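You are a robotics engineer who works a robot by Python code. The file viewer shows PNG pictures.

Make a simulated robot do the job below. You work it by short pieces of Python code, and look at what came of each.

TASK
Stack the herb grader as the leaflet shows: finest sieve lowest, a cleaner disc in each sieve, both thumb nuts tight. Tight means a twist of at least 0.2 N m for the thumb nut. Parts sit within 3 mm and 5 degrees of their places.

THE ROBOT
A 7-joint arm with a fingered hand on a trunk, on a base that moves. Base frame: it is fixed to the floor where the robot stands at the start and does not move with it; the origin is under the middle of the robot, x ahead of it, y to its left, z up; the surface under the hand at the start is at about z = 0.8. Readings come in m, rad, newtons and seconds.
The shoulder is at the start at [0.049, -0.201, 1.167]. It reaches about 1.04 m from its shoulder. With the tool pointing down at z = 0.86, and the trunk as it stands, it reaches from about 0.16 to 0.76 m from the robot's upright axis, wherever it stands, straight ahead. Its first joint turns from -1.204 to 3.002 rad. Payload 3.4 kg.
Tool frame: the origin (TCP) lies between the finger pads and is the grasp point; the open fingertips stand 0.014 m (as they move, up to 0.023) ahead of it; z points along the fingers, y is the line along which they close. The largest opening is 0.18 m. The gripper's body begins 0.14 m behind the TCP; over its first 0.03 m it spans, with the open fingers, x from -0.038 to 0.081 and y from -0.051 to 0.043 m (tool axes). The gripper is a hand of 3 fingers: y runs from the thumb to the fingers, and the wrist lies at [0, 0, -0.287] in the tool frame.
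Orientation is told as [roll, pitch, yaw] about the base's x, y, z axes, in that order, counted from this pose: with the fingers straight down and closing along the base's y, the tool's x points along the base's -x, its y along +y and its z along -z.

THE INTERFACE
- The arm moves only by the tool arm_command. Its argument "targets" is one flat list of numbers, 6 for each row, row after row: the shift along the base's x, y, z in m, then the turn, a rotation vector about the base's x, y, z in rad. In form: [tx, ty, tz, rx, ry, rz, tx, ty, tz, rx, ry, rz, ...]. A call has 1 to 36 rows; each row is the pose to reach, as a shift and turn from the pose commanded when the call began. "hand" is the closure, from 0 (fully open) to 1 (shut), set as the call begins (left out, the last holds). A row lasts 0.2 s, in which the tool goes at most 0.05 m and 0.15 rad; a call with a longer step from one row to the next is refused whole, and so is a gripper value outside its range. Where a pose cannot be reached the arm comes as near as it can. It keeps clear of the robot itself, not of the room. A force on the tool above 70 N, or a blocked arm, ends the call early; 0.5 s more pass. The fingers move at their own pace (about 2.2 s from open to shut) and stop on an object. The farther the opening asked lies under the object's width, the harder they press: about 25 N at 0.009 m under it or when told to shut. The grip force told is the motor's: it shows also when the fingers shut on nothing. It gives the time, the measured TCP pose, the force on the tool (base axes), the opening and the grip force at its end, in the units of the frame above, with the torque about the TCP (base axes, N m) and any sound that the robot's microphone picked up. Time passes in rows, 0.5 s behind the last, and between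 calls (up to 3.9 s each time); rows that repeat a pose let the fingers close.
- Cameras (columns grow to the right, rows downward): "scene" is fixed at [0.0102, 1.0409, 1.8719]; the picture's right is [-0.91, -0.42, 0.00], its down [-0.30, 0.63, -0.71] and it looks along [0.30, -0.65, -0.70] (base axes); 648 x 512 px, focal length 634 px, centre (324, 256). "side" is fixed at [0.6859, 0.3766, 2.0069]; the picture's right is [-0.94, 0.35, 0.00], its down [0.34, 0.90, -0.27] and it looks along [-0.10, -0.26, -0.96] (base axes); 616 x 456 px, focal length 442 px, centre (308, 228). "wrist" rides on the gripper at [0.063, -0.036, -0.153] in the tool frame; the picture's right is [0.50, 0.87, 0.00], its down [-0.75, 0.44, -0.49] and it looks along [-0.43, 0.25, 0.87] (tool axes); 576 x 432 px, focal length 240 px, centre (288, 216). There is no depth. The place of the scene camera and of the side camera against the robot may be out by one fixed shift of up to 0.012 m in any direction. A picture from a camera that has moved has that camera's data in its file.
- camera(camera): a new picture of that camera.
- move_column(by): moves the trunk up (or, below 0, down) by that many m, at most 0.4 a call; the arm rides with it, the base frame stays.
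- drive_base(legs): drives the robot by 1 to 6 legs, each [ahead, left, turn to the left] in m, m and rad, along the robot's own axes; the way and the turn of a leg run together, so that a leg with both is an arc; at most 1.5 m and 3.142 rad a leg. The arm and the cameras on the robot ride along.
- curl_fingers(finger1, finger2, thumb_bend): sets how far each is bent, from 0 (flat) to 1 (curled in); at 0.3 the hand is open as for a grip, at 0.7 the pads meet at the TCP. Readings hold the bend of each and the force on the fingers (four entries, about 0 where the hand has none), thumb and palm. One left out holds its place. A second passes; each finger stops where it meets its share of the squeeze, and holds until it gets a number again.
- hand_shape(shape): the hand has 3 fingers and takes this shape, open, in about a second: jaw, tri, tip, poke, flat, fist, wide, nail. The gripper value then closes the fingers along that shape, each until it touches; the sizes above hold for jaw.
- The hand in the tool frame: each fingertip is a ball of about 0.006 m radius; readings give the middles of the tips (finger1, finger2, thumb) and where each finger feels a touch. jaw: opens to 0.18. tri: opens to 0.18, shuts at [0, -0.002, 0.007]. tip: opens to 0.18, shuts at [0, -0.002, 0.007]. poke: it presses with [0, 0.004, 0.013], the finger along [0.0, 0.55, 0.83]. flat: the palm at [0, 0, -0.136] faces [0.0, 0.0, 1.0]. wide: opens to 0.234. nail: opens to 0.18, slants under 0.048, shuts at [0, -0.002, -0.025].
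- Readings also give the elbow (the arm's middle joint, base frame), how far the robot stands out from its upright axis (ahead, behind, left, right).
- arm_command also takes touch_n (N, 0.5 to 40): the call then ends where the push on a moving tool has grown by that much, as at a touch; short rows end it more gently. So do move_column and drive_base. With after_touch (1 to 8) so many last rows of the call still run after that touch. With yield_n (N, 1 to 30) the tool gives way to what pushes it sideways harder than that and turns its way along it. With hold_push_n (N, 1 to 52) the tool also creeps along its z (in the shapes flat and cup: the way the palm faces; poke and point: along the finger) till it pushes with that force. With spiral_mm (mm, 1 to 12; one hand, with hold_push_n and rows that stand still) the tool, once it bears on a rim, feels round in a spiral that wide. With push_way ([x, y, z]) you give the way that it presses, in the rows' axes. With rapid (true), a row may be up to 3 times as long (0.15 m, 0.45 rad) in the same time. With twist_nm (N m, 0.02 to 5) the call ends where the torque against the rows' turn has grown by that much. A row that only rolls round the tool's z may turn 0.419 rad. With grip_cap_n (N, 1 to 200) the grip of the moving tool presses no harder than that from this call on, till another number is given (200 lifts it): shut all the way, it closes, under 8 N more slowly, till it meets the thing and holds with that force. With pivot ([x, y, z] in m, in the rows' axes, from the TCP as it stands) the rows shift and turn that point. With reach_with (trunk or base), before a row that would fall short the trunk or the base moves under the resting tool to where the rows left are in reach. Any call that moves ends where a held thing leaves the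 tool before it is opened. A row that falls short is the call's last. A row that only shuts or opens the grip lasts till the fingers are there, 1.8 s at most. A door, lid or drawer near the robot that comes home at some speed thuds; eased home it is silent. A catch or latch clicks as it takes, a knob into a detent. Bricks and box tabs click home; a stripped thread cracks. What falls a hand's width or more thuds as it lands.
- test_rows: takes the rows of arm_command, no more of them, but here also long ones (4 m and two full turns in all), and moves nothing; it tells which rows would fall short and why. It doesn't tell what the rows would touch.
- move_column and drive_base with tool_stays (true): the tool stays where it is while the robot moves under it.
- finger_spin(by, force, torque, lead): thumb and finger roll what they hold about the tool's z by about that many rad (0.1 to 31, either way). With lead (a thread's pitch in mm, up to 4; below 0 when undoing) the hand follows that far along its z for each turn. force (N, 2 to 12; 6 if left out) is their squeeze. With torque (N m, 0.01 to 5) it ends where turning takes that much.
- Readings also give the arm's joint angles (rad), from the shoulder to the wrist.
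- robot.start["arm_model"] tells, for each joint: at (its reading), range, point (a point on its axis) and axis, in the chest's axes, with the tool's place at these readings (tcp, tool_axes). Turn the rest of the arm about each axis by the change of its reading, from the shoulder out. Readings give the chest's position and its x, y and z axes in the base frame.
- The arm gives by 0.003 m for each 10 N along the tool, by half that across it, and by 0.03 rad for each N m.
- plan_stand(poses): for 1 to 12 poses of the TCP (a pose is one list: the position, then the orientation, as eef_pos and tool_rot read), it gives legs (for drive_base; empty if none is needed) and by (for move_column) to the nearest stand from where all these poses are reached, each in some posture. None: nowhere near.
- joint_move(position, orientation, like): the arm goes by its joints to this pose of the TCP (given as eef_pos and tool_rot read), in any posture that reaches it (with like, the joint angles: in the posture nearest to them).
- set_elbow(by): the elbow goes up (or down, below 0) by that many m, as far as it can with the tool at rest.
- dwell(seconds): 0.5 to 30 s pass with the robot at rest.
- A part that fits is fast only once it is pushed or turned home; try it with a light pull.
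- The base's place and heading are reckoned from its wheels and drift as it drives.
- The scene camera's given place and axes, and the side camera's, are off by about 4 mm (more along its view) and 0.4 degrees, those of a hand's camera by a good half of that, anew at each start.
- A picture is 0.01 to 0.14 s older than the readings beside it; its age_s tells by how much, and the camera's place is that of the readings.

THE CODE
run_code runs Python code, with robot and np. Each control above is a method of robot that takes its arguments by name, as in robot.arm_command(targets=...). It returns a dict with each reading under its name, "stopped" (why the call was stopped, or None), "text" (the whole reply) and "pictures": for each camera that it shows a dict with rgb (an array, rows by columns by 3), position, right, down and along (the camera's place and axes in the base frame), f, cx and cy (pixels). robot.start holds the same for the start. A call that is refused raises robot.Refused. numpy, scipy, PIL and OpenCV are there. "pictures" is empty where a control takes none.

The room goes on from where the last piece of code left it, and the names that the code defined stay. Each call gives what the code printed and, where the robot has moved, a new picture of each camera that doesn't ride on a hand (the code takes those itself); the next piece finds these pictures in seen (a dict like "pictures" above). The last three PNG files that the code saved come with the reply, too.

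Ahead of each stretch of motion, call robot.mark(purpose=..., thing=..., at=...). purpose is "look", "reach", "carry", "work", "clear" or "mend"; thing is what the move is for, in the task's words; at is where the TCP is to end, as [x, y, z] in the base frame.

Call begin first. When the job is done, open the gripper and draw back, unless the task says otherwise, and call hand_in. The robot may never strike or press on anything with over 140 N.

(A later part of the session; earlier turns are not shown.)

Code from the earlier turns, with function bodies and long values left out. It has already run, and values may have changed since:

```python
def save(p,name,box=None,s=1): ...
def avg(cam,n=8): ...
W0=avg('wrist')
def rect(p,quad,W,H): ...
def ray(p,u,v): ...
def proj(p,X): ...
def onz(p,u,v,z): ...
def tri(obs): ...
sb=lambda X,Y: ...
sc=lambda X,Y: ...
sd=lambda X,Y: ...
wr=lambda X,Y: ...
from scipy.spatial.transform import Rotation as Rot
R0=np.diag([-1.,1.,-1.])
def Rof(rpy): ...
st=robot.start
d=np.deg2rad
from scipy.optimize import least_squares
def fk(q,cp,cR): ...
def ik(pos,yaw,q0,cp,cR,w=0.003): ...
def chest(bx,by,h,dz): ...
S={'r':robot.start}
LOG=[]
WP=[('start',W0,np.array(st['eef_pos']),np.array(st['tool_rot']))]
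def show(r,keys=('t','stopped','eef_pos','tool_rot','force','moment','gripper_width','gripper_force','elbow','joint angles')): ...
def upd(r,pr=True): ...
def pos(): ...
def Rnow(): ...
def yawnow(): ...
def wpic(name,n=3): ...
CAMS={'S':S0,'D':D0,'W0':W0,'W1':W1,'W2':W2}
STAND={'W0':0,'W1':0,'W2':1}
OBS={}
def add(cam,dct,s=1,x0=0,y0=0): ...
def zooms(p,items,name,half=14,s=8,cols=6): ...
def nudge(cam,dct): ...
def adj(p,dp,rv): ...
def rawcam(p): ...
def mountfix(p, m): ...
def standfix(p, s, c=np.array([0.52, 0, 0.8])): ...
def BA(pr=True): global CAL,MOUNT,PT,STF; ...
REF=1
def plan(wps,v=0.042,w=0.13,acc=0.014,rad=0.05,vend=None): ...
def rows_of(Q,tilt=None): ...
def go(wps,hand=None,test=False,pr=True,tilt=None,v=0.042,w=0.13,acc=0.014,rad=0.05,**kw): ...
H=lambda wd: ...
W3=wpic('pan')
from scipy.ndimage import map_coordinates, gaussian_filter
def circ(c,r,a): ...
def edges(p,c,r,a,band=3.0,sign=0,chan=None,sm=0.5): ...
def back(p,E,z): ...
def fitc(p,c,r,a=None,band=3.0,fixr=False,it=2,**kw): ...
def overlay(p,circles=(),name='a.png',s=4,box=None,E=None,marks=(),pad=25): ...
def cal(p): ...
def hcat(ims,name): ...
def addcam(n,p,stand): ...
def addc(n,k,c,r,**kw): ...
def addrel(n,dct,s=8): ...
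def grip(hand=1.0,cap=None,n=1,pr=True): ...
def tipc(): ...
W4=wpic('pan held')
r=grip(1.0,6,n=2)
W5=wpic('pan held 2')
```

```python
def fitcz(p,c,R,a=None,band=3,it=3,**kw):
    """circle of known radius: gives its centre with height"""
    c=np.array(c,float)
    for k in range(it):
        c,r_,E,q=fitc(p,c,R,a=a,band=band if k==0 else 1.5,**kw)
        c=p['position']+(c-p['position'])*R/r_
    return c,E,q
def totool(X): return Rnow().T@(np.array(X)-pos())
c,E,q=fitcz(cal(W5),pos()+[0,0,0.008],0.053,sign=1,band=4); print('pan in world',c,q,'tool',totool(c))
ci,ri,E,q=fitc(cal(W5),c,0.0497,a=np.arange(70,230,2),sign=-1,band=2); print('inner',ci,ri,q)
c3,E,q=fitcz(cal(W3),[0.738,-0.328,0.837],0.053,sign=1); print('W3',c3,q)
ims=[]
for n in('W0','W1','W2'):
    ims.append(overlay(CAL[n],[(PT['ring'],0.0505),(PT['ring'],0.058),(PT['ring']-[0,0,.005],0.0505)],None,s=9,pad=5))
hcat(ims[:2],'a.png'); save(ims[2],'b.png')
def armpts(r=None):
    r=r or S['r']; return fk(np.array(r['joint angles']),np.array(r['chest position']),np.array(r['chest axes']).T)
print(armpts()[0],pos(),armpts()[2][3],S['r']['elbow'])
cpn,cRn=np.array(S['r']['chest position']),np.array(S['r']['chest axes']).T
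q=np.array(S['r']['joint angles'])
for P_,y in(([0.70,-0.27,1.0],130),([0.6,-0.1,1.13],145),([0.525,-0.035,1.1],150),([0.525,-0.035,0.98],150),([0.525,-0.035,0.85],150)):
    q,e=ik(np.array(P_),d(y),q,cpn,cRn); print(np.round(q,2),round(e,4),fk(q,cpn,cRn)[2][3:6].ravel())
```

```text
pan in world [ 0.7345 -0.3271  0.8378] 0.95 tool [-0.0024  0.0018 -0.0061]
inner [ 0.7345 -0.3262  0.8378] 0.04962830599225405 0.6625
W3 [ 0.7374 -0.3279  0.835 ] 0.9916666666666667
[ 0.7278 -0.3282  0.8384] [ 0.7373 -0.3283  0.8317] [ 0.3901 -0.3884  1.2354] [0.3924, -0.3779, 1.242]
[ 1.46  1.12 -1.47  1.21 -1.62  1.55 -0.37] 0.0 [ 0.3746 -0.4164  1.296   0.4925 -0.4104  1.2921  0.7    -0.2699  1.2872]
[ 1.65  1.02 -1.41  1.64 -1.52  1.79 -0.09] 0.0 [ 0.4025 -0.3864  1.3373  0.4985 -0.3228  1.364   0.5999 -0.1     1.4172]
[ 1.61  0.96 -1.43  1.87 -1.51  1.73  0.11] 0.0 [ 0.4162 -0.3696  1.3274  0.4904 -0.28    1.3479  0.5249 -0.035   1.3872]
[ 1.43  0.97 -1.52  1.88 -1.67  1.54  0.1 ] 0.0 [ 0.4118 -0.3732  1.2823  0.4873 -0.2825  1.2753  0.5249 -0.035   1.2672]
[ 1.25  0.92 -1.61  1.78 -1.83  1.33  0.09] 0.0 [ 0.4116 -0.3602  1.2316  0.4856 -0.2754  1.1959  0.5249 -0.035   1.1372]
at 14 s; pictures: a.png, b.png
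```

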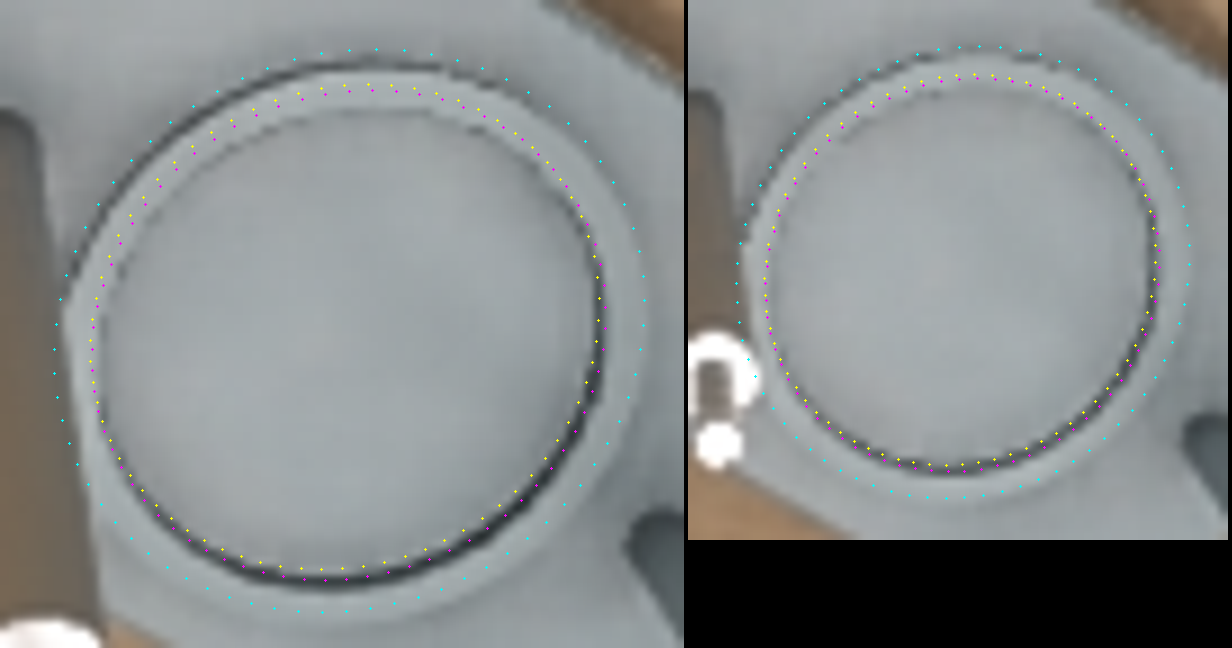

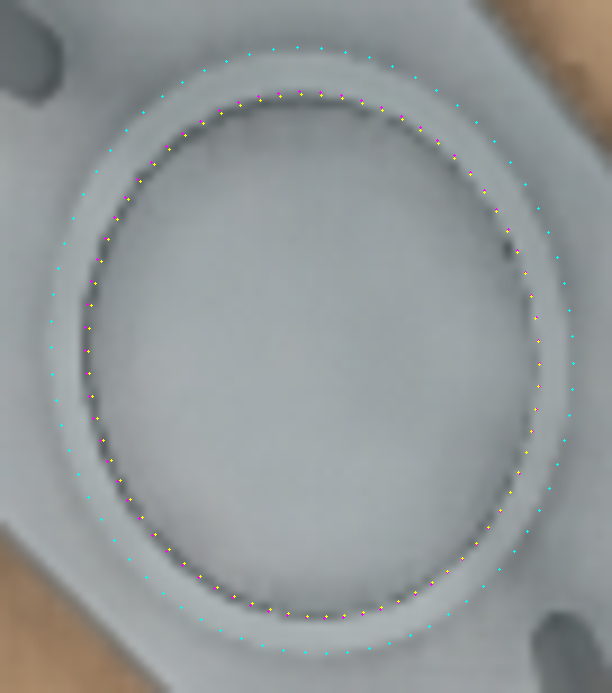

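```python
def handpts(rt,held=None):
    P=[]
    rk=0.085 if rt>0.035 else 0.075
    for th in(30,150,270):
        u=np.array([np.cos(d(th)),np.sin(d(th))])
        for t in np.linspace(0,1,7):
            P.append([*(u*(0.03+(rk-0.03)*t)),-0.136+0.066*t,0.009]); P.append([*(u*(rk+(rt+0.004-rk)*t)),-0.07+0.074*t,0.009 if t<0.7 else 0.012])
    for z in np.arange(-0.15,-0.30,-0.02): P.append([0,0,z,0.046])
    P.append([0.065,-0.037,-0.165,0.022]); P.append([0.045,-0.026,-0.17,0.012])
    if held=='sieve':
        for th in np.arange(0,360,12):
            for z in(-0.006,0.008,0.022): P.append([0.05*np.cos(d(th)),0.05*np.sin(d(th)),z,0.004])
    if held=='disc':
        for th in np.arange(0,360,30): P.append([0.022*np.cos(d(th)),0.022*np.sin(d(th)),0.008,0.005])
    if held=='bar':
        for x in np.arange(-0.09,0.091,0.01): P.append([x,-0.005,0.008,0.012])
    return np.array(P)
def segd(X,a,b):
    a=np.array(a);b=np.array(b); t=np.clip((X-a)@(b-a)/((b-a)@(b-a)),0,1); return np.linalg.norm(X-a-t[:,None]*(b-a),axis=1)
def obst(X):
    o={}
    for k in('rod1top','rod2top'):
        t=PT[k]; o[k]=np.minimum(segd(X,[t[0],t[1],0.8],[t[0],t[1],1.035])-0.007,segd(X,[t[0],t[1],1.03],t)-0.003)
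    A,B,C=np.array([0.648,0.04,0.80]),np.array([0.80,0.027,1.063]),np.array([0.686,0.457,0.80])
    o['leaflet']=np.min([segd(X,A+(C-A)*t,B+(C-A)*t) for t in np.linspace(0,1,30)],0)
    o['mill']=np.minimum(segd(X,[0.575,0.56,0.84],[0.575,0.56,0.92])-0.075,np.minimum(segd(X,[0.572,0.505,0.98],[0.58,0.67,0.98])-0.02,np.minimum(segd(X,[0.575,0.56,0.95],[0.575,0.56,1.02])-0.015,segd(X,[0.58,0.665,0.98],[0.58,0.665,1.03])-0.02)))
    o['wall']=0.831+(X[:,1]+0.47)*0.07-X[:,0]
    return o
def clear(wps,rt,held=None,**kw):
    Q=np.vstack([np.r_[pos(),yawnow()],plan(wps,**kw)]); n=len(Q)-1
    Q=np.array([np.interp(np.arange(0,n+.01,.25),np.arange(n+1),Q[:,j]) for j in range(4)]).T
    Hp=handpts(rt,held); best={}
    for q in Q:
        X=q[:3]+Hp[:,:3]@Rof([0,0,q[3]]).T
        for k,v in obst(X).items():
            m=(v-Hp[:,3]).min()
            if m<best.get(k,(9,))[0]: best[k]=(round(m,3),np.round(q[:3],2).tolist())
    print(n,'rows',{k:(float(v[0]),v[1]) for k,v in best.items() if v[0]<0.06})
    return min(v[0] for v in best.values())
C=np.array([0.5255,-0.0355])
wp=[[0.737,-0.328,0.92,d(120)],[0.63,-0.14,1.135,d(140)],[0.545,-0.05,1.135,d(150)],[*C,1.11,d(150)]]
clear(wp,0.054,'sieve'); go(wp,test=True);
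```

```text
16 rows {'rod1top': (0.026, [0.53, -0.04, 1.11]), 'rod2top': (0.027, [0.53, -0.04, 1.11]), 'wall': (0.015, [0.74, -0.33, 0.87])}
16 every row is in reach
fingertips at the last pose, as now bent (base frame): [[0.553, -0.084, 1.103], [0.469, -0.036, 1.103], [0.551, 0.01, 1.103]]
at 14 s; pictures: scene, side
```

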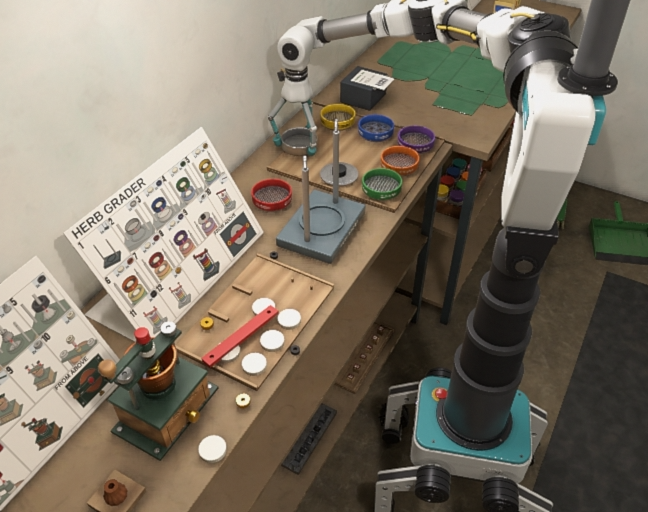

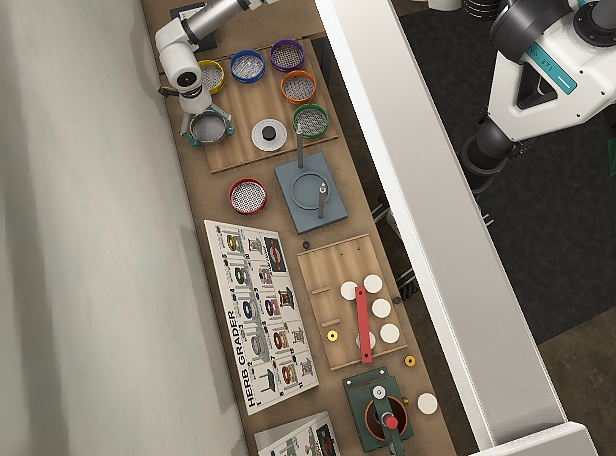

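```python
wp=[[0.737,-0.328,0.92,d(120)],[0.63,-0.14,1.14,d(140)],[*C,1.145,d(150)],[*C,1.07,d(150)]]
assert clear(wp,0.054,'sieve')>0.012
robot.mark(purpose='carry',thing='pan',at=[0.5255,-0.0355,0.85])
r=go(wp); print(r['fingertips'],tipc())
W6=wpic('pan over'); addcam('W6',W6,1)
overlay(CAL['W6'],[(PT['ring'],0.05)],'a.png',s=2,box=(0,0,576,432),marks=[PT[k] for k in PT if (PT[k]-W6['position'])@W6['along']>0.05])
```

```text
17 rows {'rod1top': (0.022, [0.53, -0.04, 1.07]), 'rod2top': (0.022, [0.53, -0.04, 1.07]), 'wall': (0.015, [0.74, -0.33, 0.87])}
t:18.1 | stopped:None | eef_pos:[0.5265, -0.035, 1.0694] | tool_rot:[0.004, 0.0, 2.623] | force:[0.3, -0.1, -0.9] | moment:[0.0, 0.0, 0.03] | gripper_width:0.0963 | gripper_force:6.3 | elbow:[0.4152, -0.365, 1.3277] | joint angles:[1.6, 0.984, -1.484, 1.925, -1.534, 1.672, 0.133]
[[0.0469, 0.0288, 0.0074], [-0.0481, 0.0291, 0.0077], [-0.0004, -0.0545, 0.0074]] [-0.0007  0.0007  0.0075  0.0552]
at 18 s; pictures: scene, side, a.png
```

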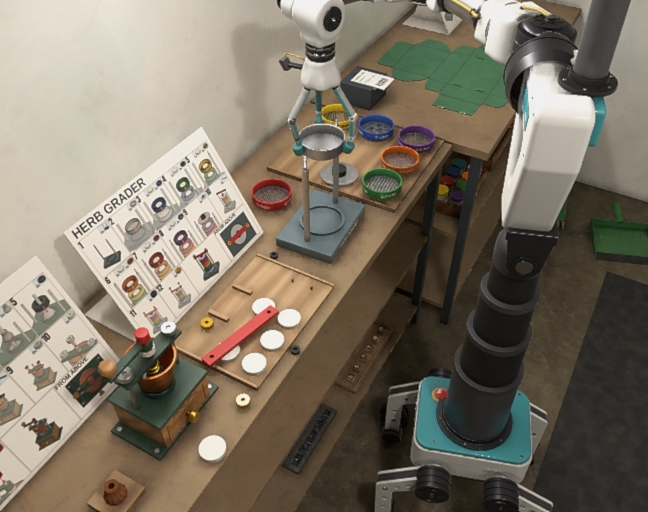

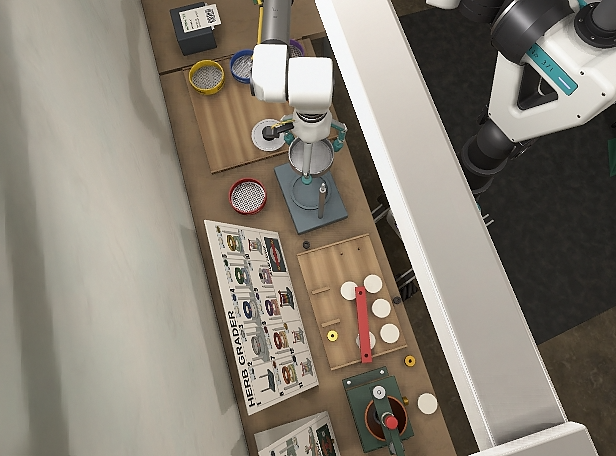

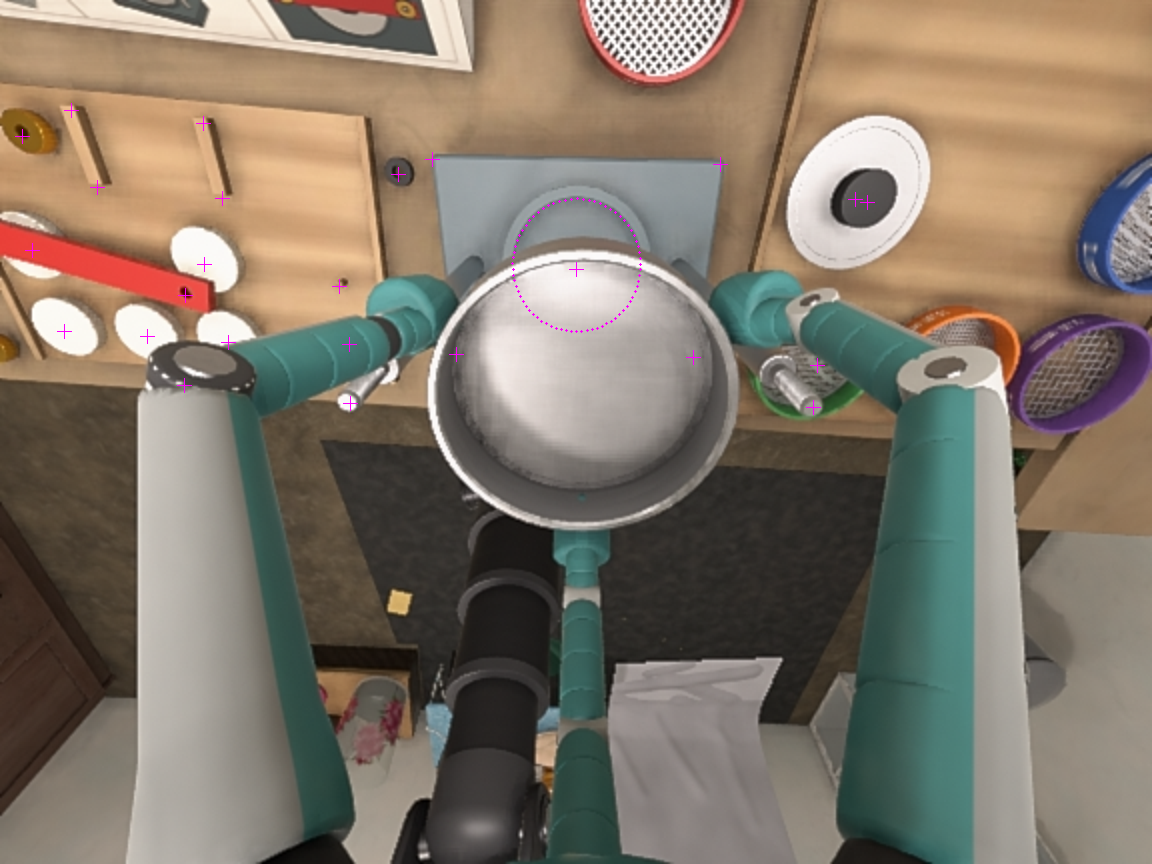

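```python
ks=['rod1top','rod2top','bc3','bc4','w1','n1','bh1','peg1','lidknob']
zooms(W6,{k:proj(CAL['W6'],PT[k]) for k in ks},'a.png',half=12,s=12,cols=5)
for k in('lid',): addc('W6',k,PT[k],0.053,sign=1)
for k in('d4',): addc('W6',k,PT[k],0.026,sign=1)
for n in('W1','W2','S','D'):
    for k in('d2','d3','d4','d6'):
        if (n,k) in OBS: addc(n,k,PT[k],0.026,sign=1,band=1.5)
c,E,q=fitcz(CAL['W6'],pos()+[0,0,0.006],0.053,sign=1,band=4); print('pan in world',c,q,'tool',totool(c))
S6=avg('scene'); D6=avg('side')
def fx(n,p): q=dict(CAL[n]); q['rgb']=p['rgb']; return q
hcat([overlay(fx('S',S6),[(c,0.053),(c-[0,0,.024],0.053),(c-[0,0,.03],0.049)],None,s=12,pad=10),overlay(fx('D',D6),[(c,0.053)],None,s=10,pad=10)],'b.png')
```

```text
W6 lid [ 0.5743 -0.2506  0.815 ] 0.0528 1.0
W6 d4 [0.4719 0.4021 0.8176] 0.0251 1.0
W1 d2 [0.4588 0.2691 0.8169] 0.0255 1.0
W2 d2 [0.4593 0.2694 0.8169] 0.0253 1.0
W2 d3 [0.4642 0.3369 0.8172] 0.0253 1.0
W2 d4 [0.4693 0.4047 0.8176] 0.0255 1.0
S d2 [0.4591 0.2688 0.8169] 0.0251 1.0
S d3 [0.4642 0.3367 0.8172] 0.0253 1.0
S d4 [0.4686 0.4048 0.8176] 0.025 1.0
S d6 [0.4481 0.5965 0.8084] 0.025 1.0
D d2 [0.4586 0.2691 0.8169] 0.0247 1.0
D d3 [0.4635 0.3372 0.8172] 0.0249 1.0
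D d4 [0.4685 0.405  0.8176] 0.0248 1.0
D d6 [0.4466 0.5983 0.8084] 0.0249 1.0
pan in world [ 0.5234 -0.0356  1.0751] 0.9833333333333333 tool [-0.0024  0.002  -0.0057]
at 18 s; pictures: a.png, b.png
```

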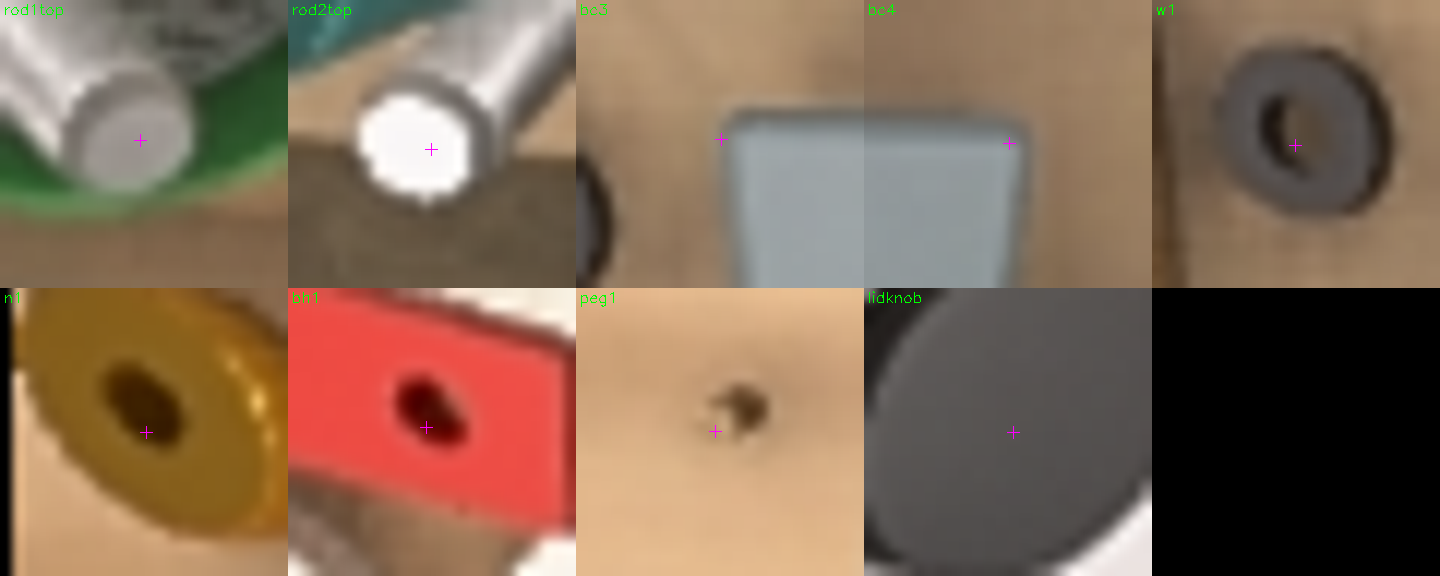

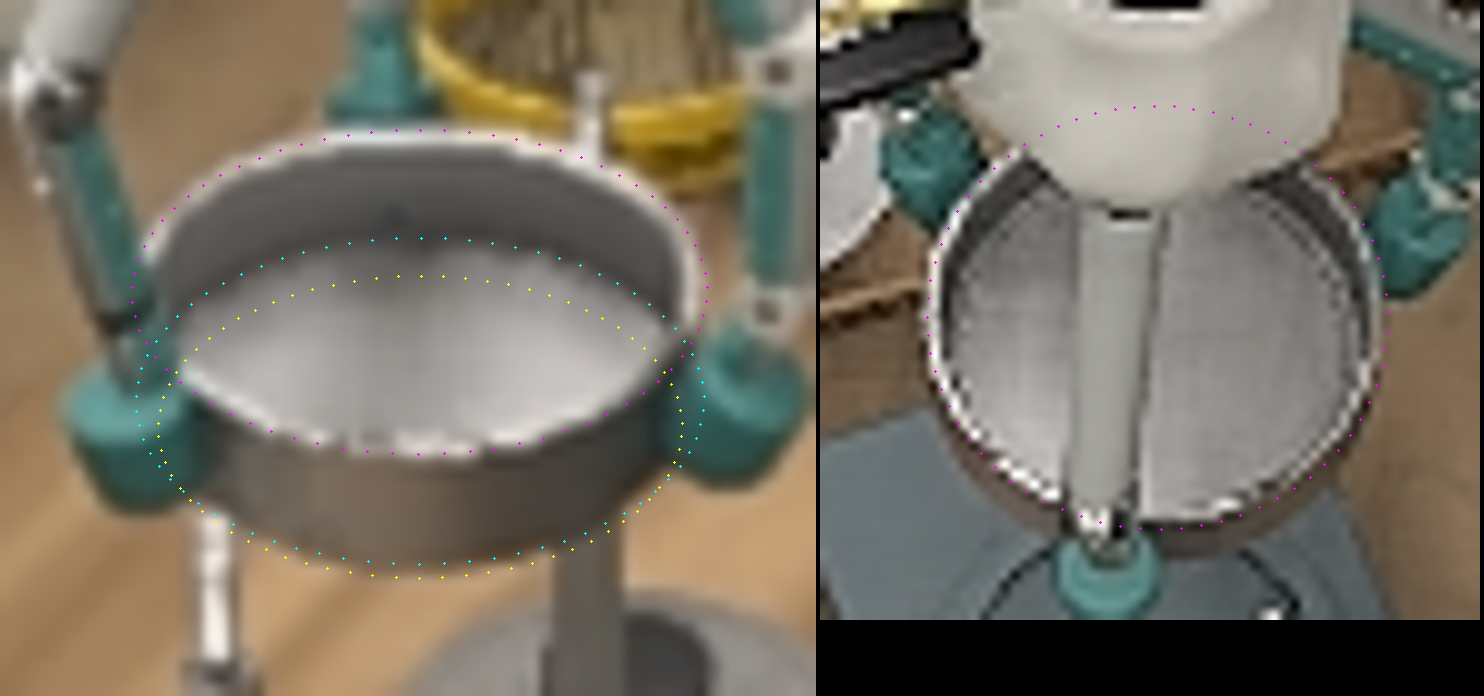

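```python
addrel('W6',dict(rod1top=(-6,7),rod2top=(-16,-4),bc3=(8,-20),bc4=(10,-8),w1=(-2,-12),n1=(-2,-27),bh1=(5,-16),peg1=(0,-12)),12)
OBS[('W6','held1')]=tuple(proj(CAL['W6'],c))
for n,p,a in(('S',S6,np.r_[np.arange(-130,0,3),np.arange(90,150,3)]),('D',D6,np.r_[np.arange(-20,50,3),np.arange(100,190,3)])):
    c_,r_,E,q=fitc(fx(n,p),c,0.053,a=a,sign=1,band=1.2); print(n,c_,r_,q); OBS[(n,'held1')]=tuple(proj(CAL[n],c_))
PRIOR={'held1':(pos()+Rnow()@np.array([-0.0003,0.0011,-0.006]),np.array([.0006,.0006,.01]))}
def BA(pr=True):
    global PT,CAL,MOUNT,STF
    names=sorted({k[1] for k in OBS if sum(1 for j in OBS if j[1]==k[1])>=2})
    ns=max(STAND.values())+1; wn=[c for c in CAMS if c[0]=='W']
    X0=np.array([PT[k] if k in PT else tri([(CAL[c],*OBS[(c,k)]) for c,k2 in OBS if k2==k])[0] for k in names])
    def cams(x):
        sh=x[0:3]; C={'S':adj(CAMS['S'],sh+x[3:6],x[6:9]),'D':adj(CAMS['D'],sh+x[9:12],x[12:15])}
        m=x[15:21]; sf=x[21:21+3*ns].reshape(ns,3); e=x[21+3*ns:21+3*ns+6*len(wn)].reshape(-1,6)
        for i,c in enumerate(wn): C[c]=adj(standfix(mountfix(CAMS[c],m),sf[STAND[c]]),e[i,:3],e[i,3:])
        return C,m,sf
    n0=21+3*ns+6*len(wn)
    sig=np.r_[[.006]*3,[.004]*3,[.007]*3,[.004]*3,[.007]*3,[.0025]*3,[.004]*3,np.concatenate([[1e-5]*3 if i==REF else [.006,.006,.015] for i in range(ns)]),np.tile([.0004]*3+[.001]*3,len(wn))]
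    keys=[k for k in OBS if k[1] in names]; idx={k:i for i,k in enumerate(names)}
    bycam={c:[k for k in keys if k[0]==c] for c in CAMS}
    def res(x):
        C,_,_=cams(x); X=x[n0:].reshape(-1,3)
        return np.concatenate([(proj(C[c],X[[idx[k[1]] for k in ks]])-np.array([OBS[k] for k in ks])).ravel()/0.35 for c,ks in bycam.items() if ks]+[x[:n0]/sig]+[(X[idx[k]]-v[0])/v[1] for k,v in PRIOR.items() if k in idx])
    s=least_squares(res,np.r_[np.zeros(n0),X0.ravel()],loss='soft_l1',f_scale=2.0,x_scale=0.001)
    CAL,MOUNT,STF=cams(s.x); X=s.x[n0:].reshape(-1,3); PT=dict(zip(names,X))
    sd_=np.sqrt(np.diag(np.linalg.inv(s.jac.T@s.jac)))
    print('mount',MOUNT,'sd',sd_[15:21]); print('stands',STF)
    for i,k in enumerate(names):
        if pr is True or k in pr: print(k,PT[k],sd_[n0+3*i:n0+3*i+3],{c:np.round(proj(CAL[c],PT[k])-OBS[(c,k)],1).tolist() for c,k2 in keys if k2==k and np.abs(proj(CAL[c],PT[k])-OBS[(c,k)]).max()>0.7})
BA()
print('rods mid',(PT['rod1top']+PT['rod2top'])/2,'plate mid',np.mean([PT['bc%d'%i] for i in(1,2,3,4)],0),'held',totool(PT['held1']))
```

```text
S [ 0.5236 -0.0363  1.0751] 0.05452184014923515 0.828125
D [ 0.5238 -0.0369  1.0751] 0.05276656049639021 0.9259259259259259
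mount [-0.0018 -0.0005 -0.0007 -0.003   0.0005  0.0003] sd [0.0004 0.0012 0.002  0.001  0.0011 0.0015]
stands [[-0.0011 -0.0004  0.0012]
 [ 0.      0.      0.    ]]
bc1 [ 0.4513 -0.137   0.8299] [0.0006 0.0006 0.0025] {}
bc2 [0.4537 0.0683 0.8283] [0.0006 0.0007 0.0027] {'D': [0.1, -0.9]}
bc3 [0.6001 0.0672 0.8284] [0.0006 0.0006 0.0027] {}
bc4 [ 0.5974 -0.1386  0.8286] [0.0005 0.0005 0.0025] {}
bh1 [0.504  0.2801 0.8284] [0.0008 0.0009 0.0026] {}
bh2 [0.5519 0.4326 0.8289] [0.0011 0.0012 0.0028] {}
blue [ 0.5596 -0.4889  0.8355] [0.0013 0.0028 0.0036] {}
d1 [0.5262 0.2634 0.8183] [0.001  0.0012 0.003 ] {}
d2 [0.4609 0.2686 0.818 ] [0.0009 0.0009 0.0027] {}
d3 [0.466  0.3363 0.8183] [0.001  0.001  0.0028] {}
d4 [0.471  0.4039 0.8178] [0.001  0.0011 0.0027] {}
d5 [0.5365 0.3973 0.8155] [0.0011 0.0013 0.003 ] {}
d6 [0.4508 0.596  0.809 ] [0.0014 0.0015 0.0028] {}
green [ 0.4462 -0.2441  0.8348] [0.001  0.0019 0.0032] {}
held1 [ 0.5246 -0.0358  1.0769] [0.0005 0.0004 0.0025] {}
lid [ 0.5744 -0.2492  0.8159] [0.0006 0.0006 0.0025] {}
lidknob [ 0.5732 -0.249   0.8338] [0.0008 0.0008 0.0031] {}
n1 [0.6136 0.3556 0.8221] [0.0009 0.001  0.0026] {}
n2 [0.4492 0.4859 0.8144] [0.0012 0.0013 0.0027] {}
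pan [ 0.7386 -0.3283  0.8381] [0.0006 0.0006 0.0025] {}
peg1 [0.5084 0.1609 0.8156] [0.0007 0.0007 0.0026] {}
peg2 [0.4584 0.1645 0.8157] [0.0007 0.0008 0.0026] {}
rail1a [0.6224 0.2333 0.8104] [0.0012 0.0016 0.0032] {'D': [-0.3, 0.9]}
rail1b [0.574  0.2355 0.8124] [0.001  0.0012 0.003 ] {}
rail2a [0.63   0.3221 0.8118] [0.0012 0.0014 0.0031] {'D': [-0.2, 0.7]}
rail2b [0.5812 0.3249 0.8144] [0.0011 0.0012 0.003 ] {}
red [ 0.6953 -0.0867  0.8265] [0.001  0.0016 0.0033] {}
ring [ 0.5253 -0.0354  0.8332] [0.0009 0.0015 0.0031] {}
rod1top [ 0.5249 -0.1151  1.0741] [0.0004 0.0005 0.0024] {}
rod2top [0.5269 0.0448 1.0739] [0.0004 0.0004 0.0024] {}
w1 [0.5898 0.1007 0.8069] [0.0006 0.0006 0.0027] {}
w2 [0.4155 0.3308 0.8076] [0.001  0.0011 0.0028] {}
yellow [ 0.6873 -0.4986  0.8347] [0.0014 0.003  0.0038] {}
rods mid [ 0.5259 -0.0351  1.074 ] plate mid [ 0.5256 -0.035   0.8288] held [-0.0013  0.0017 -0.0075]
at 18 s; pictures: none, as the robot has not moved
```

```python
Rt0=Rof(st['tool_rot']); MC=Rt0.T@rawcam(W0); PC=Rt0.T@(W0['position']-np.array(st['eef_pos'])); print(PC,MC.T)
def tool_of(p):
    R=rawcam(p)@MC.T; return p['position']-R@PC, Rot.from_matrix(R@R0).as_euler('xyz')
for n,p,a,b in WP: print(n,tool_of(p)[0]-a,tool_of(p)[1]-b)
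def sync(n=2):
    p=avg('wrist',n) if n>1 else robot.camera(camera='wrist')['pictures']['wrist']
    p2=robot.camera(camera='wrist')['pictures']['wrist']
    a,b=tool_of(p2); S['r']=dict(S['r'],eef_pos=a.tolist(),tool_rot=b.tolist()); return p2
sync(); print(pos(),S['r']['tool_rot'])
C=np.array([0.5257,-0.035])
T=C-(Rof([0,0,d(150)])@np.array([-0.0012,0.0016,0]))[:2]; print(T)
wp=[[*T,0.872,d(150)]]
clear(wp,0.054,'sieve')
r=go(wp,v=0.035)
W7=sync(); print(pos(),S['r']['tool_rot']); save(W7,'a.png',s=2)
save(avg('scene',4),'b.png',(250,40,420,260),5)
```

```text
[ 0.064  -0.0362 -0.152 ] [[ 0.4975  0.8675 -0.0027]
 [-0.7558  0.4319 -0.4921]
 [-0.4257  0.2468  0.8706]]
start [-0. -0. -0.] [-0.  0.  0.]
col [ 0.0001 -0.0003  0.0007] [-0.0004 -0.0003  0.0047]
standA [-0.0007  0.001   0.0007] [-0.0036 -0.0022  0.0036]
pan [-0.0015  0.0015 -0.0001] [-0.0033 -0.0013  0.0017]
pan held [-0.0008  0.002   0.0004] [-0.0023 -0.0023  0.0037]
pan held 2 [-0.0008  0.002   0.0004] [-0.0023 -0.0006  0.0036]
pan over [-0.0015  0.001   0.0002] [-0.0004 -0.0008  0.0012]
[ 0.525  -0.034   1.0696] [0.0035845532098111033, -0.0008091712953848251, 2.6241930755355956]
[ 0.5275 -0.0342]
8 rows {'rod1top': (0.02, [0.53, -0.03, 0.87]), 'rod2top': (0.018, [0.53, -0.03, 0.92])}
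t:20.2 | stopped:None | eef_pos:[0.5274, -0.0327, 0.872] | tool_rot:[0.0, 0.001, 2.611] | force:[-0.5, 0.0, -0.8] | moment:[-0.01, -0.01, 0.04] | gripper_width:0.0962 | gripper_force:6.1 | elbow:[0.4138, -0.356, 1.2509] | joint angles:[1.325, 0.949, -1.639, 1.848, -1.805, 1.353, 0.129]
[ 0.5258 -0.0312  0.8723] [-0.0026293747680874446, -0.0010531736945882386, 2.61670449665607]
at 20 s; pictures: scene, side, a.png, b.png
```

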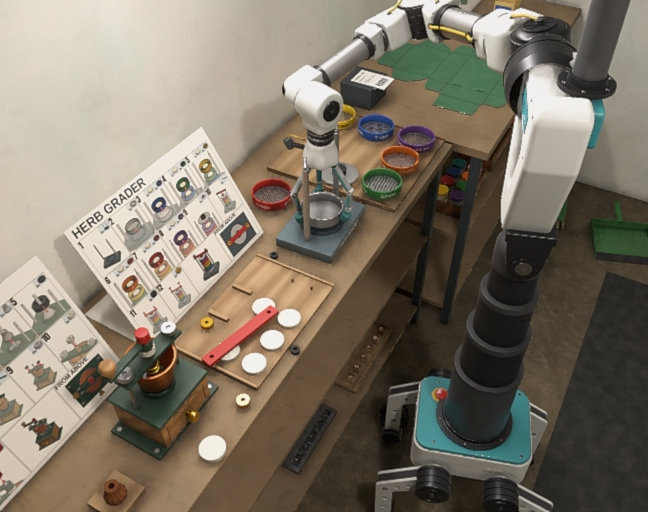

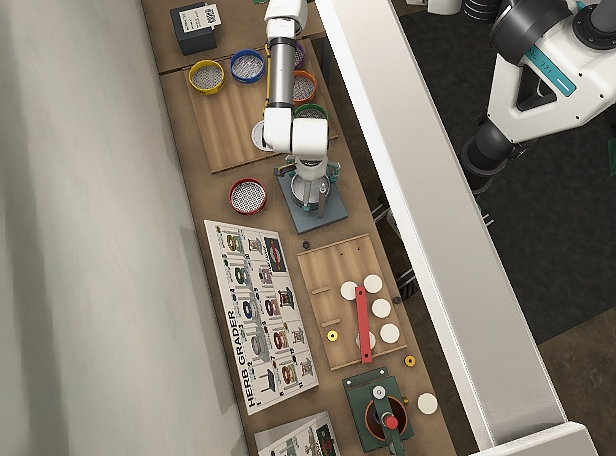

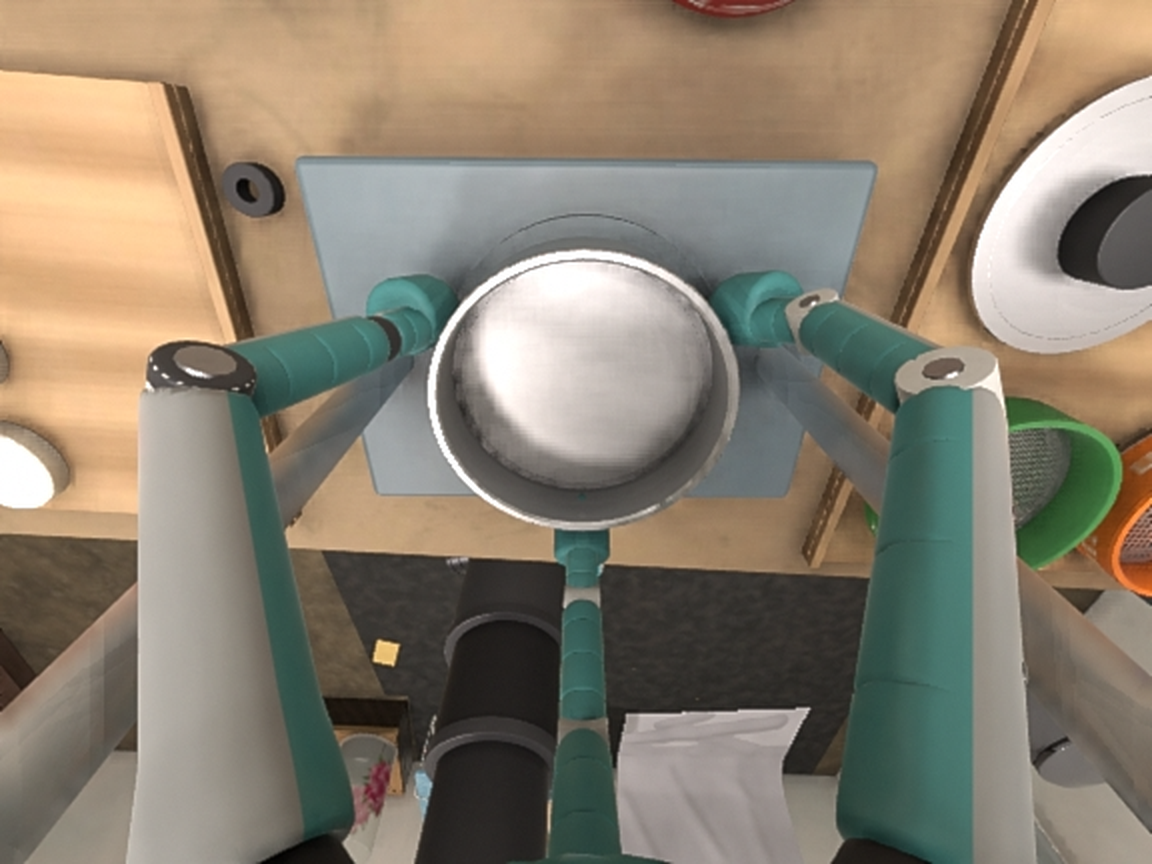

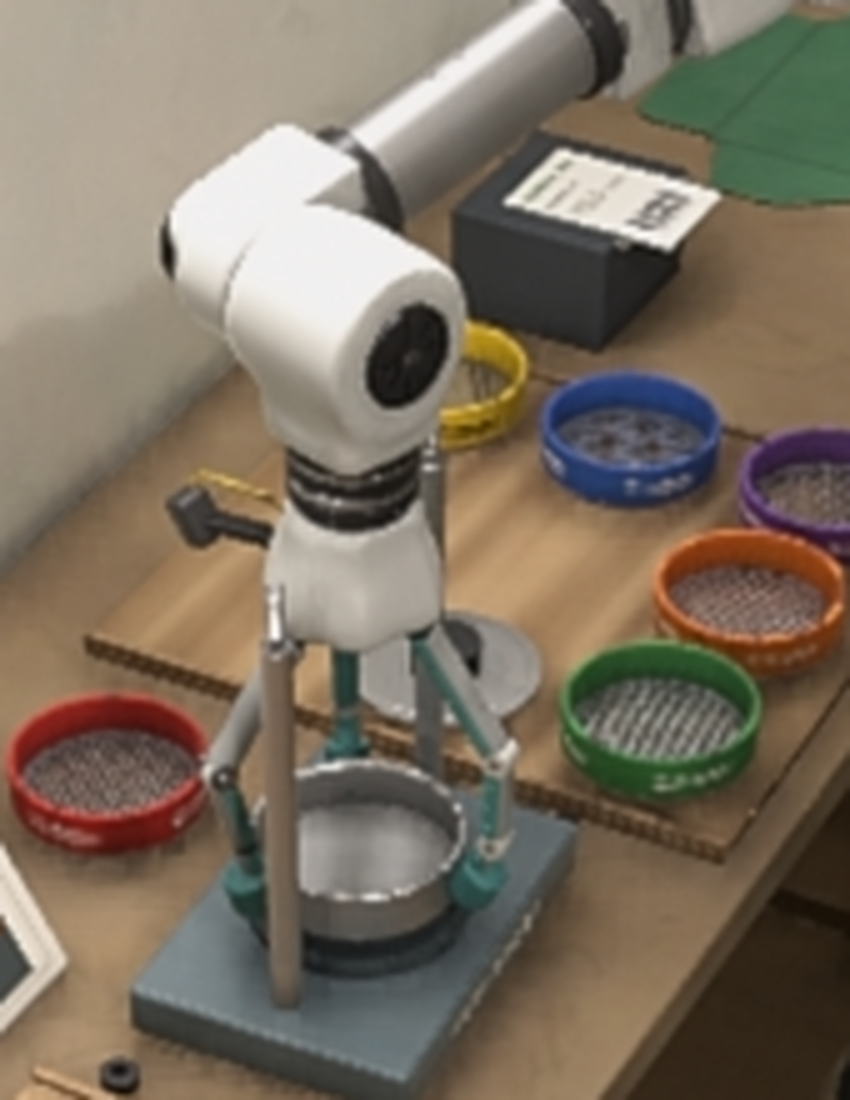

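```python
WP.append(('pan low',W7,np.array(LOG[-1]['eef_pos']),np.array(LOG[-1]['tool_rot'])))
A=np.array([np.r_[Rof(b).T@(p['position']-a),Rot.from_matrix(Rof(b).T@rawcam(p)@MC.T).as_rotvec()] for n,p,a,b in WP]); print(A)
PC=A[:,:3].mean(0); MC=Rot.from_rotvec(A[:,3:].mean(0)).as_matrix()@MC; print(PC,MC.T)
W7=sync(); print(pos(),S['r']['tool_rot'])
addcam('W7',W7,1)
c,E,q=fitcz(CAL['W7'],pos()+[0,0,0.007],0.053,sign=1,band=4); print('pan in world',c,q,'tool',totool(c))
zooms(W7,{k:proj(CAL['W7'],PT[k]) for k in['bc1','bc2','bc3','bc4','w1']},'a.png',half=12,s=11,cols=5)
overlay(CAL['W7'],[(np.r_[C,0.8332],0.057),(np.r_[C,0.8332],0.0497),(c,0.053)],'b.png',s=6,pad=10)
```

```text
[[ 0.064  -0.0362 -0.152   0.      0.      0.    ]
 [ 0.0637 -0.0368 -0.1527  0.0004 -0.0003 -0.0047]
 [ 0.0647 -0.0347 -0.1527  0.0036 -0.0022 -0.0036]
 [ 0.0621 -0.0353 -0.1519  0.0033 -0.0013 -0.0017]
 [ 0.062  -0.0364 -0.1524  0.0023 -0.0023 -0.0037]
 [ 0.0618 -0.0363 -0.1525  0.0023 -0.0006 -0.0036]
 [ 0.0623 -0.0363 -0.1521  0.0004 -0.0008 -0.0012]
 [ 0.0619 -0.0366 -0.1523  0.0026 -0.0021 -0.0057]]
[ 0.0628 -0.0361 -0.1523] [[ 0.5001  0.866  -0.0005]
 [-0.754   0.4351 -0.4922]
 [-0.426   0.2465  0.8705]]
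[ 0.5268 -0.0318  0.872 ] [-0.000762579561105925, 0.00013986690150824543, 2.6136925459059874]
pan in world [ 0.5242 -0.0329  0.8779] 0.8166666666666667 tool [-0.0018  0.0023 -0.0059]
at 20 s; pictures: a.png, b.png
```

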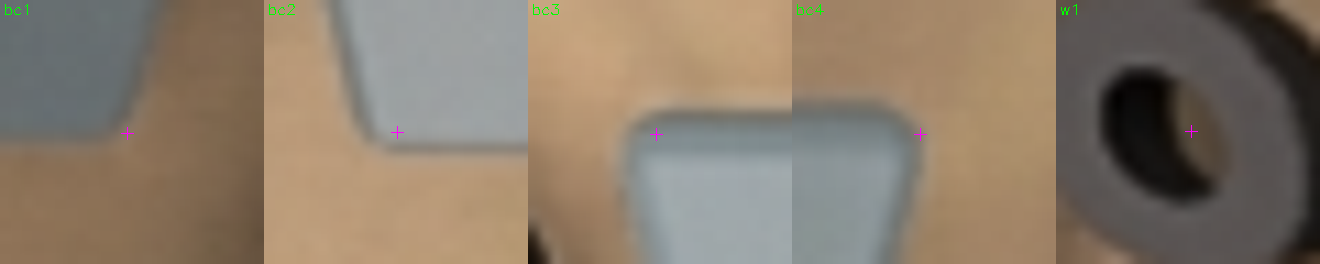

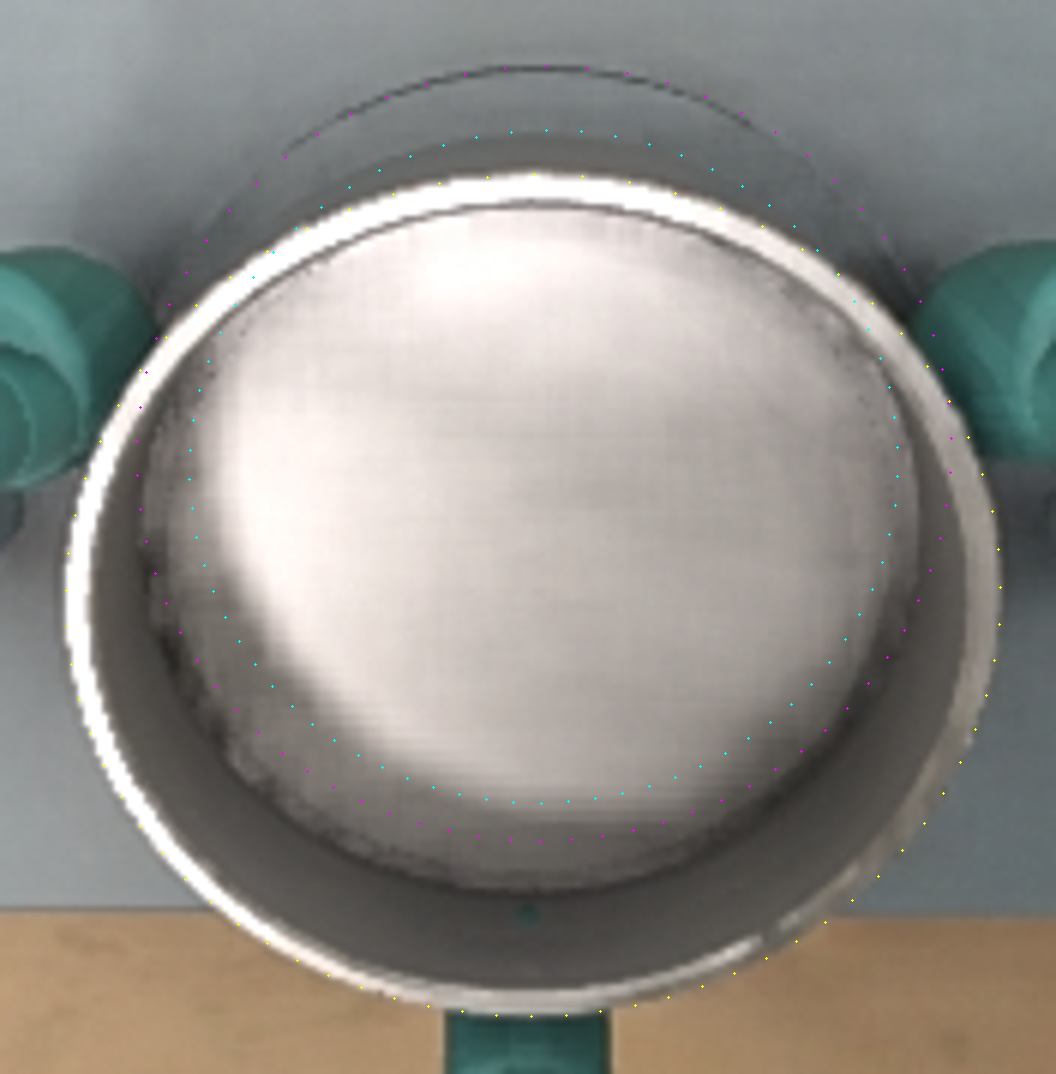

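```python
ZP=0.8288; PYAW=-np.arctan2(0.002,0.16)
def platefit(p,c0=None,band=4,pr=True):
    c0=C if c0 is None else c0
    im=gaussian_filter(p['rgb'].astype(float),(0.5,0.5,0)); ch=(im[...,2]-im[...,0])/(im.sum(2)+30)
    Rz=np.array([[np.cos(PYAW),-np.sin(PYAW)],[np.sin(PYAW),np.cos(PYAW)]]); out=[]
    for ax,sg in((0,1),(0,-1),(1,1),(1,-1)):
        hs=(0.075,0.1045); L=[]
        for t in np.linspace(-0.93,0.93,40):
            l=np.zeros(2); l[ax]=sg*hs[ax]; l[1-ax]=t*hs[1-ax]; n=np.zeros(2); n[ax]=sg*0.001
            u=proj(p,np.r_[c0+Rz@l,ZP-0.001]); nn=proj(p,np.r_[c0+Rz@(l+n),ZP-0.001])-u; nn/=np.linalg.norm(nn)
            if not(8<u[0]<568 and 8<u[1]<424): continue
            s=np.arange(-band-2,band+2.01,0.1); Q=u+s[:,None]*nn; v=map_coordinates(ch,[Q[:,1]-.5,Q[:,0]-.5],order=1)
            if 0.005<v[:10].mean()<0.075 and v[-10:].mean()<-0.08:
                i=np.argmax(v<(v[:10].mean()+v[-10:].mean())/2); X=onz(p,*Q[i],ZP-0.001); L.append((Rz.T@(X[:2]-c0))[ax])
        out.append(np.median(L) if len(L)>=2 else np.nan)
        if pr: print(ax,sg,len(L),np.round(out[-1],4),np.round(np.std(L),4) if L else '')
    return np.array(out)
e=platefit(CAL['W7']); platefit(CAL['W6']); platefit(CAL['W1']); platefit(CAL['W0'])
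pc=C+np.array([e[0]+e[1],e[2]+e[3]])/2
c1,E,q=fitcz(CAL['W7'],c,0.053,a=np.r_[np.arange(-80,150,2),np.arange(170,200,2)],sign=1,band=2)
c2,r2,E,q2=fitc(CAL['W7'],c1,0.0497,a=np.arange(70,290,2),sign=-1,band=2)
print('plate',pc,'pan',c1,q,c2,r2,q2,'W6 pixel',onz(CAL['W7'],*OBS[('W6','held1')],pos()[2]+0.007))
```

```text
0 1 40 0.0748 0.0001
0 -1 15 -0.076 0.0001
1 1 24 0.1066 0.0001
1 -1 22 -0.1041 0.0004
0 1 40 0.075 0.0002
0 -1 0 nan 
1 1 23 0.1047 0.0003
1 -1 23 -0.1054 0.0001
0 1 35 0.0755 0.0003
0 -1 40 -0.0758 0.0003
1 1 33 0.1053 0.0009
1 -1 40 -0.1063 0.0004
0 1 30 0.0763 0.0003
0 -1 40 -0.0751 0.0003
1 1 32 0.1065 0.0006
1 -1 40 -0.1057 0.0004
plate [ 0.5251 -0.0338] pan [ 0.5242 -0.0329  0.8779] 0.9692307692307692 [ 0.525  -0.0323  0.8779] 0.04991410232654791 0.6909090909090909 W6 pixel [ 0.5246 -0.0329  0.879 ]
at 20 s; pictures: none, as the robot has not moved
```

```python
def rel(offs,pr=True,**kw):
    rows=[]
    for o in offs: rows+=[float(x) for x in (list(o)+[0]*(6-len(o)))]
    return upd(robot.arm_command(targets=rows,**kw),pr)
def lower(dx,dy,dz,touch=3,step=0.004,slow=0.012,sstep=0.002,rot=(0,0,0),**kw):
    zs=[];z=0
    while z<dz-1e-6:
        z=min(dz,z+(step if z<dz-slow-1e-6 else sstep)); zs.append(z)
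    return rel([[dx*min(1,(i+1)/2),dy*min(1,(i+1)/2),-z,*(np.array(rot)*min(1,(i+1)/2))] for i,z in enumerate(zs)],touch_n=touch,**kw)
r=lower(0.0005,-0.0009,0.026,touch=3,slow=0.014); print(r['text'])
W8=sync(); print(pos()); save(W8,'a.png',s=2)
save(avg('scene',4),'b.png',(270,170,380,270),9)
```

```text
t:22.2 | stopped:stopped in row 8: the force on the tool changed by as much as was asked; the commanded pose now lies on the row's line, as far along as the tool got | eef_pos:[0.5275, -0.0358, 0.8557] | tool_rot:[-0.001, 0.001, 2.611] | force:[-0.4, 1.8, -1.2] | moment:[0.01, 0.0, -0.01] | gripper_width:0.0963 | gripper_force:6.3 | elbow:[0.411, -0.3546, 1.2476] | joint angles:[1.311, 0.946, -1.663, 1.826, -1.82, 1.316, 0.12]
t: 22.2
eef_pos: [0.5275, -0.0358, 0.8557]
tool_rot: [-0.001, 0.001, 2.611]
force: [-0.4, 1.8, -1.2]
moment: [0.01, 0.0, -0.01]
gripper_width: 0.0963
gripper_force: 6.3
shape: jaw
bend: [0.48, 0.48, 0.49]
finger forces: [5.0, 5.6, 0.1, 0.0, 4.8, 0.0]
fingertips: [[0.0467, 0.0289, 0.0084], [-0.0478, 0.029, 0.0076], [0.0002, -0.0534, 0.0066]]
touch: [[0.0435, 0.027, 0.0074], [-0.0438, 0.0262, 0.0067], [-0.0002, -0.0497, 0.0066]]
joint angles: [1.311, 0.946, -1.663, 1.826, -1.82, 1.316, 0.12]
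elbow: [0.411, -0.3546, 1.2476]
joints allow a turn about the tool's z of: [2.967, -3.142]
trunk travel left (down, up): [-0.422, 0.12]
robot x, y, heading: [0.0403, 0.0618, 0.24]
stands out: [0.557, 0.268, 0.258, 0.579]
chest position: [0.0527, 0.0523, 1.3172]
chest axes: [[0.9709, 0.2389, -0.0155], [-0.2388, 0.971, 0.0086], [0.0171, -0.0046, 0.9998]]
stopped in row 8: the force on the tool changed by as much as was asked; the commanded pose now lies on the row's line, as far along as the tool got
[ 0.5277 -0.0351  0.8568]
at 22 s; pictures: scene, side, a.png, b.png
```

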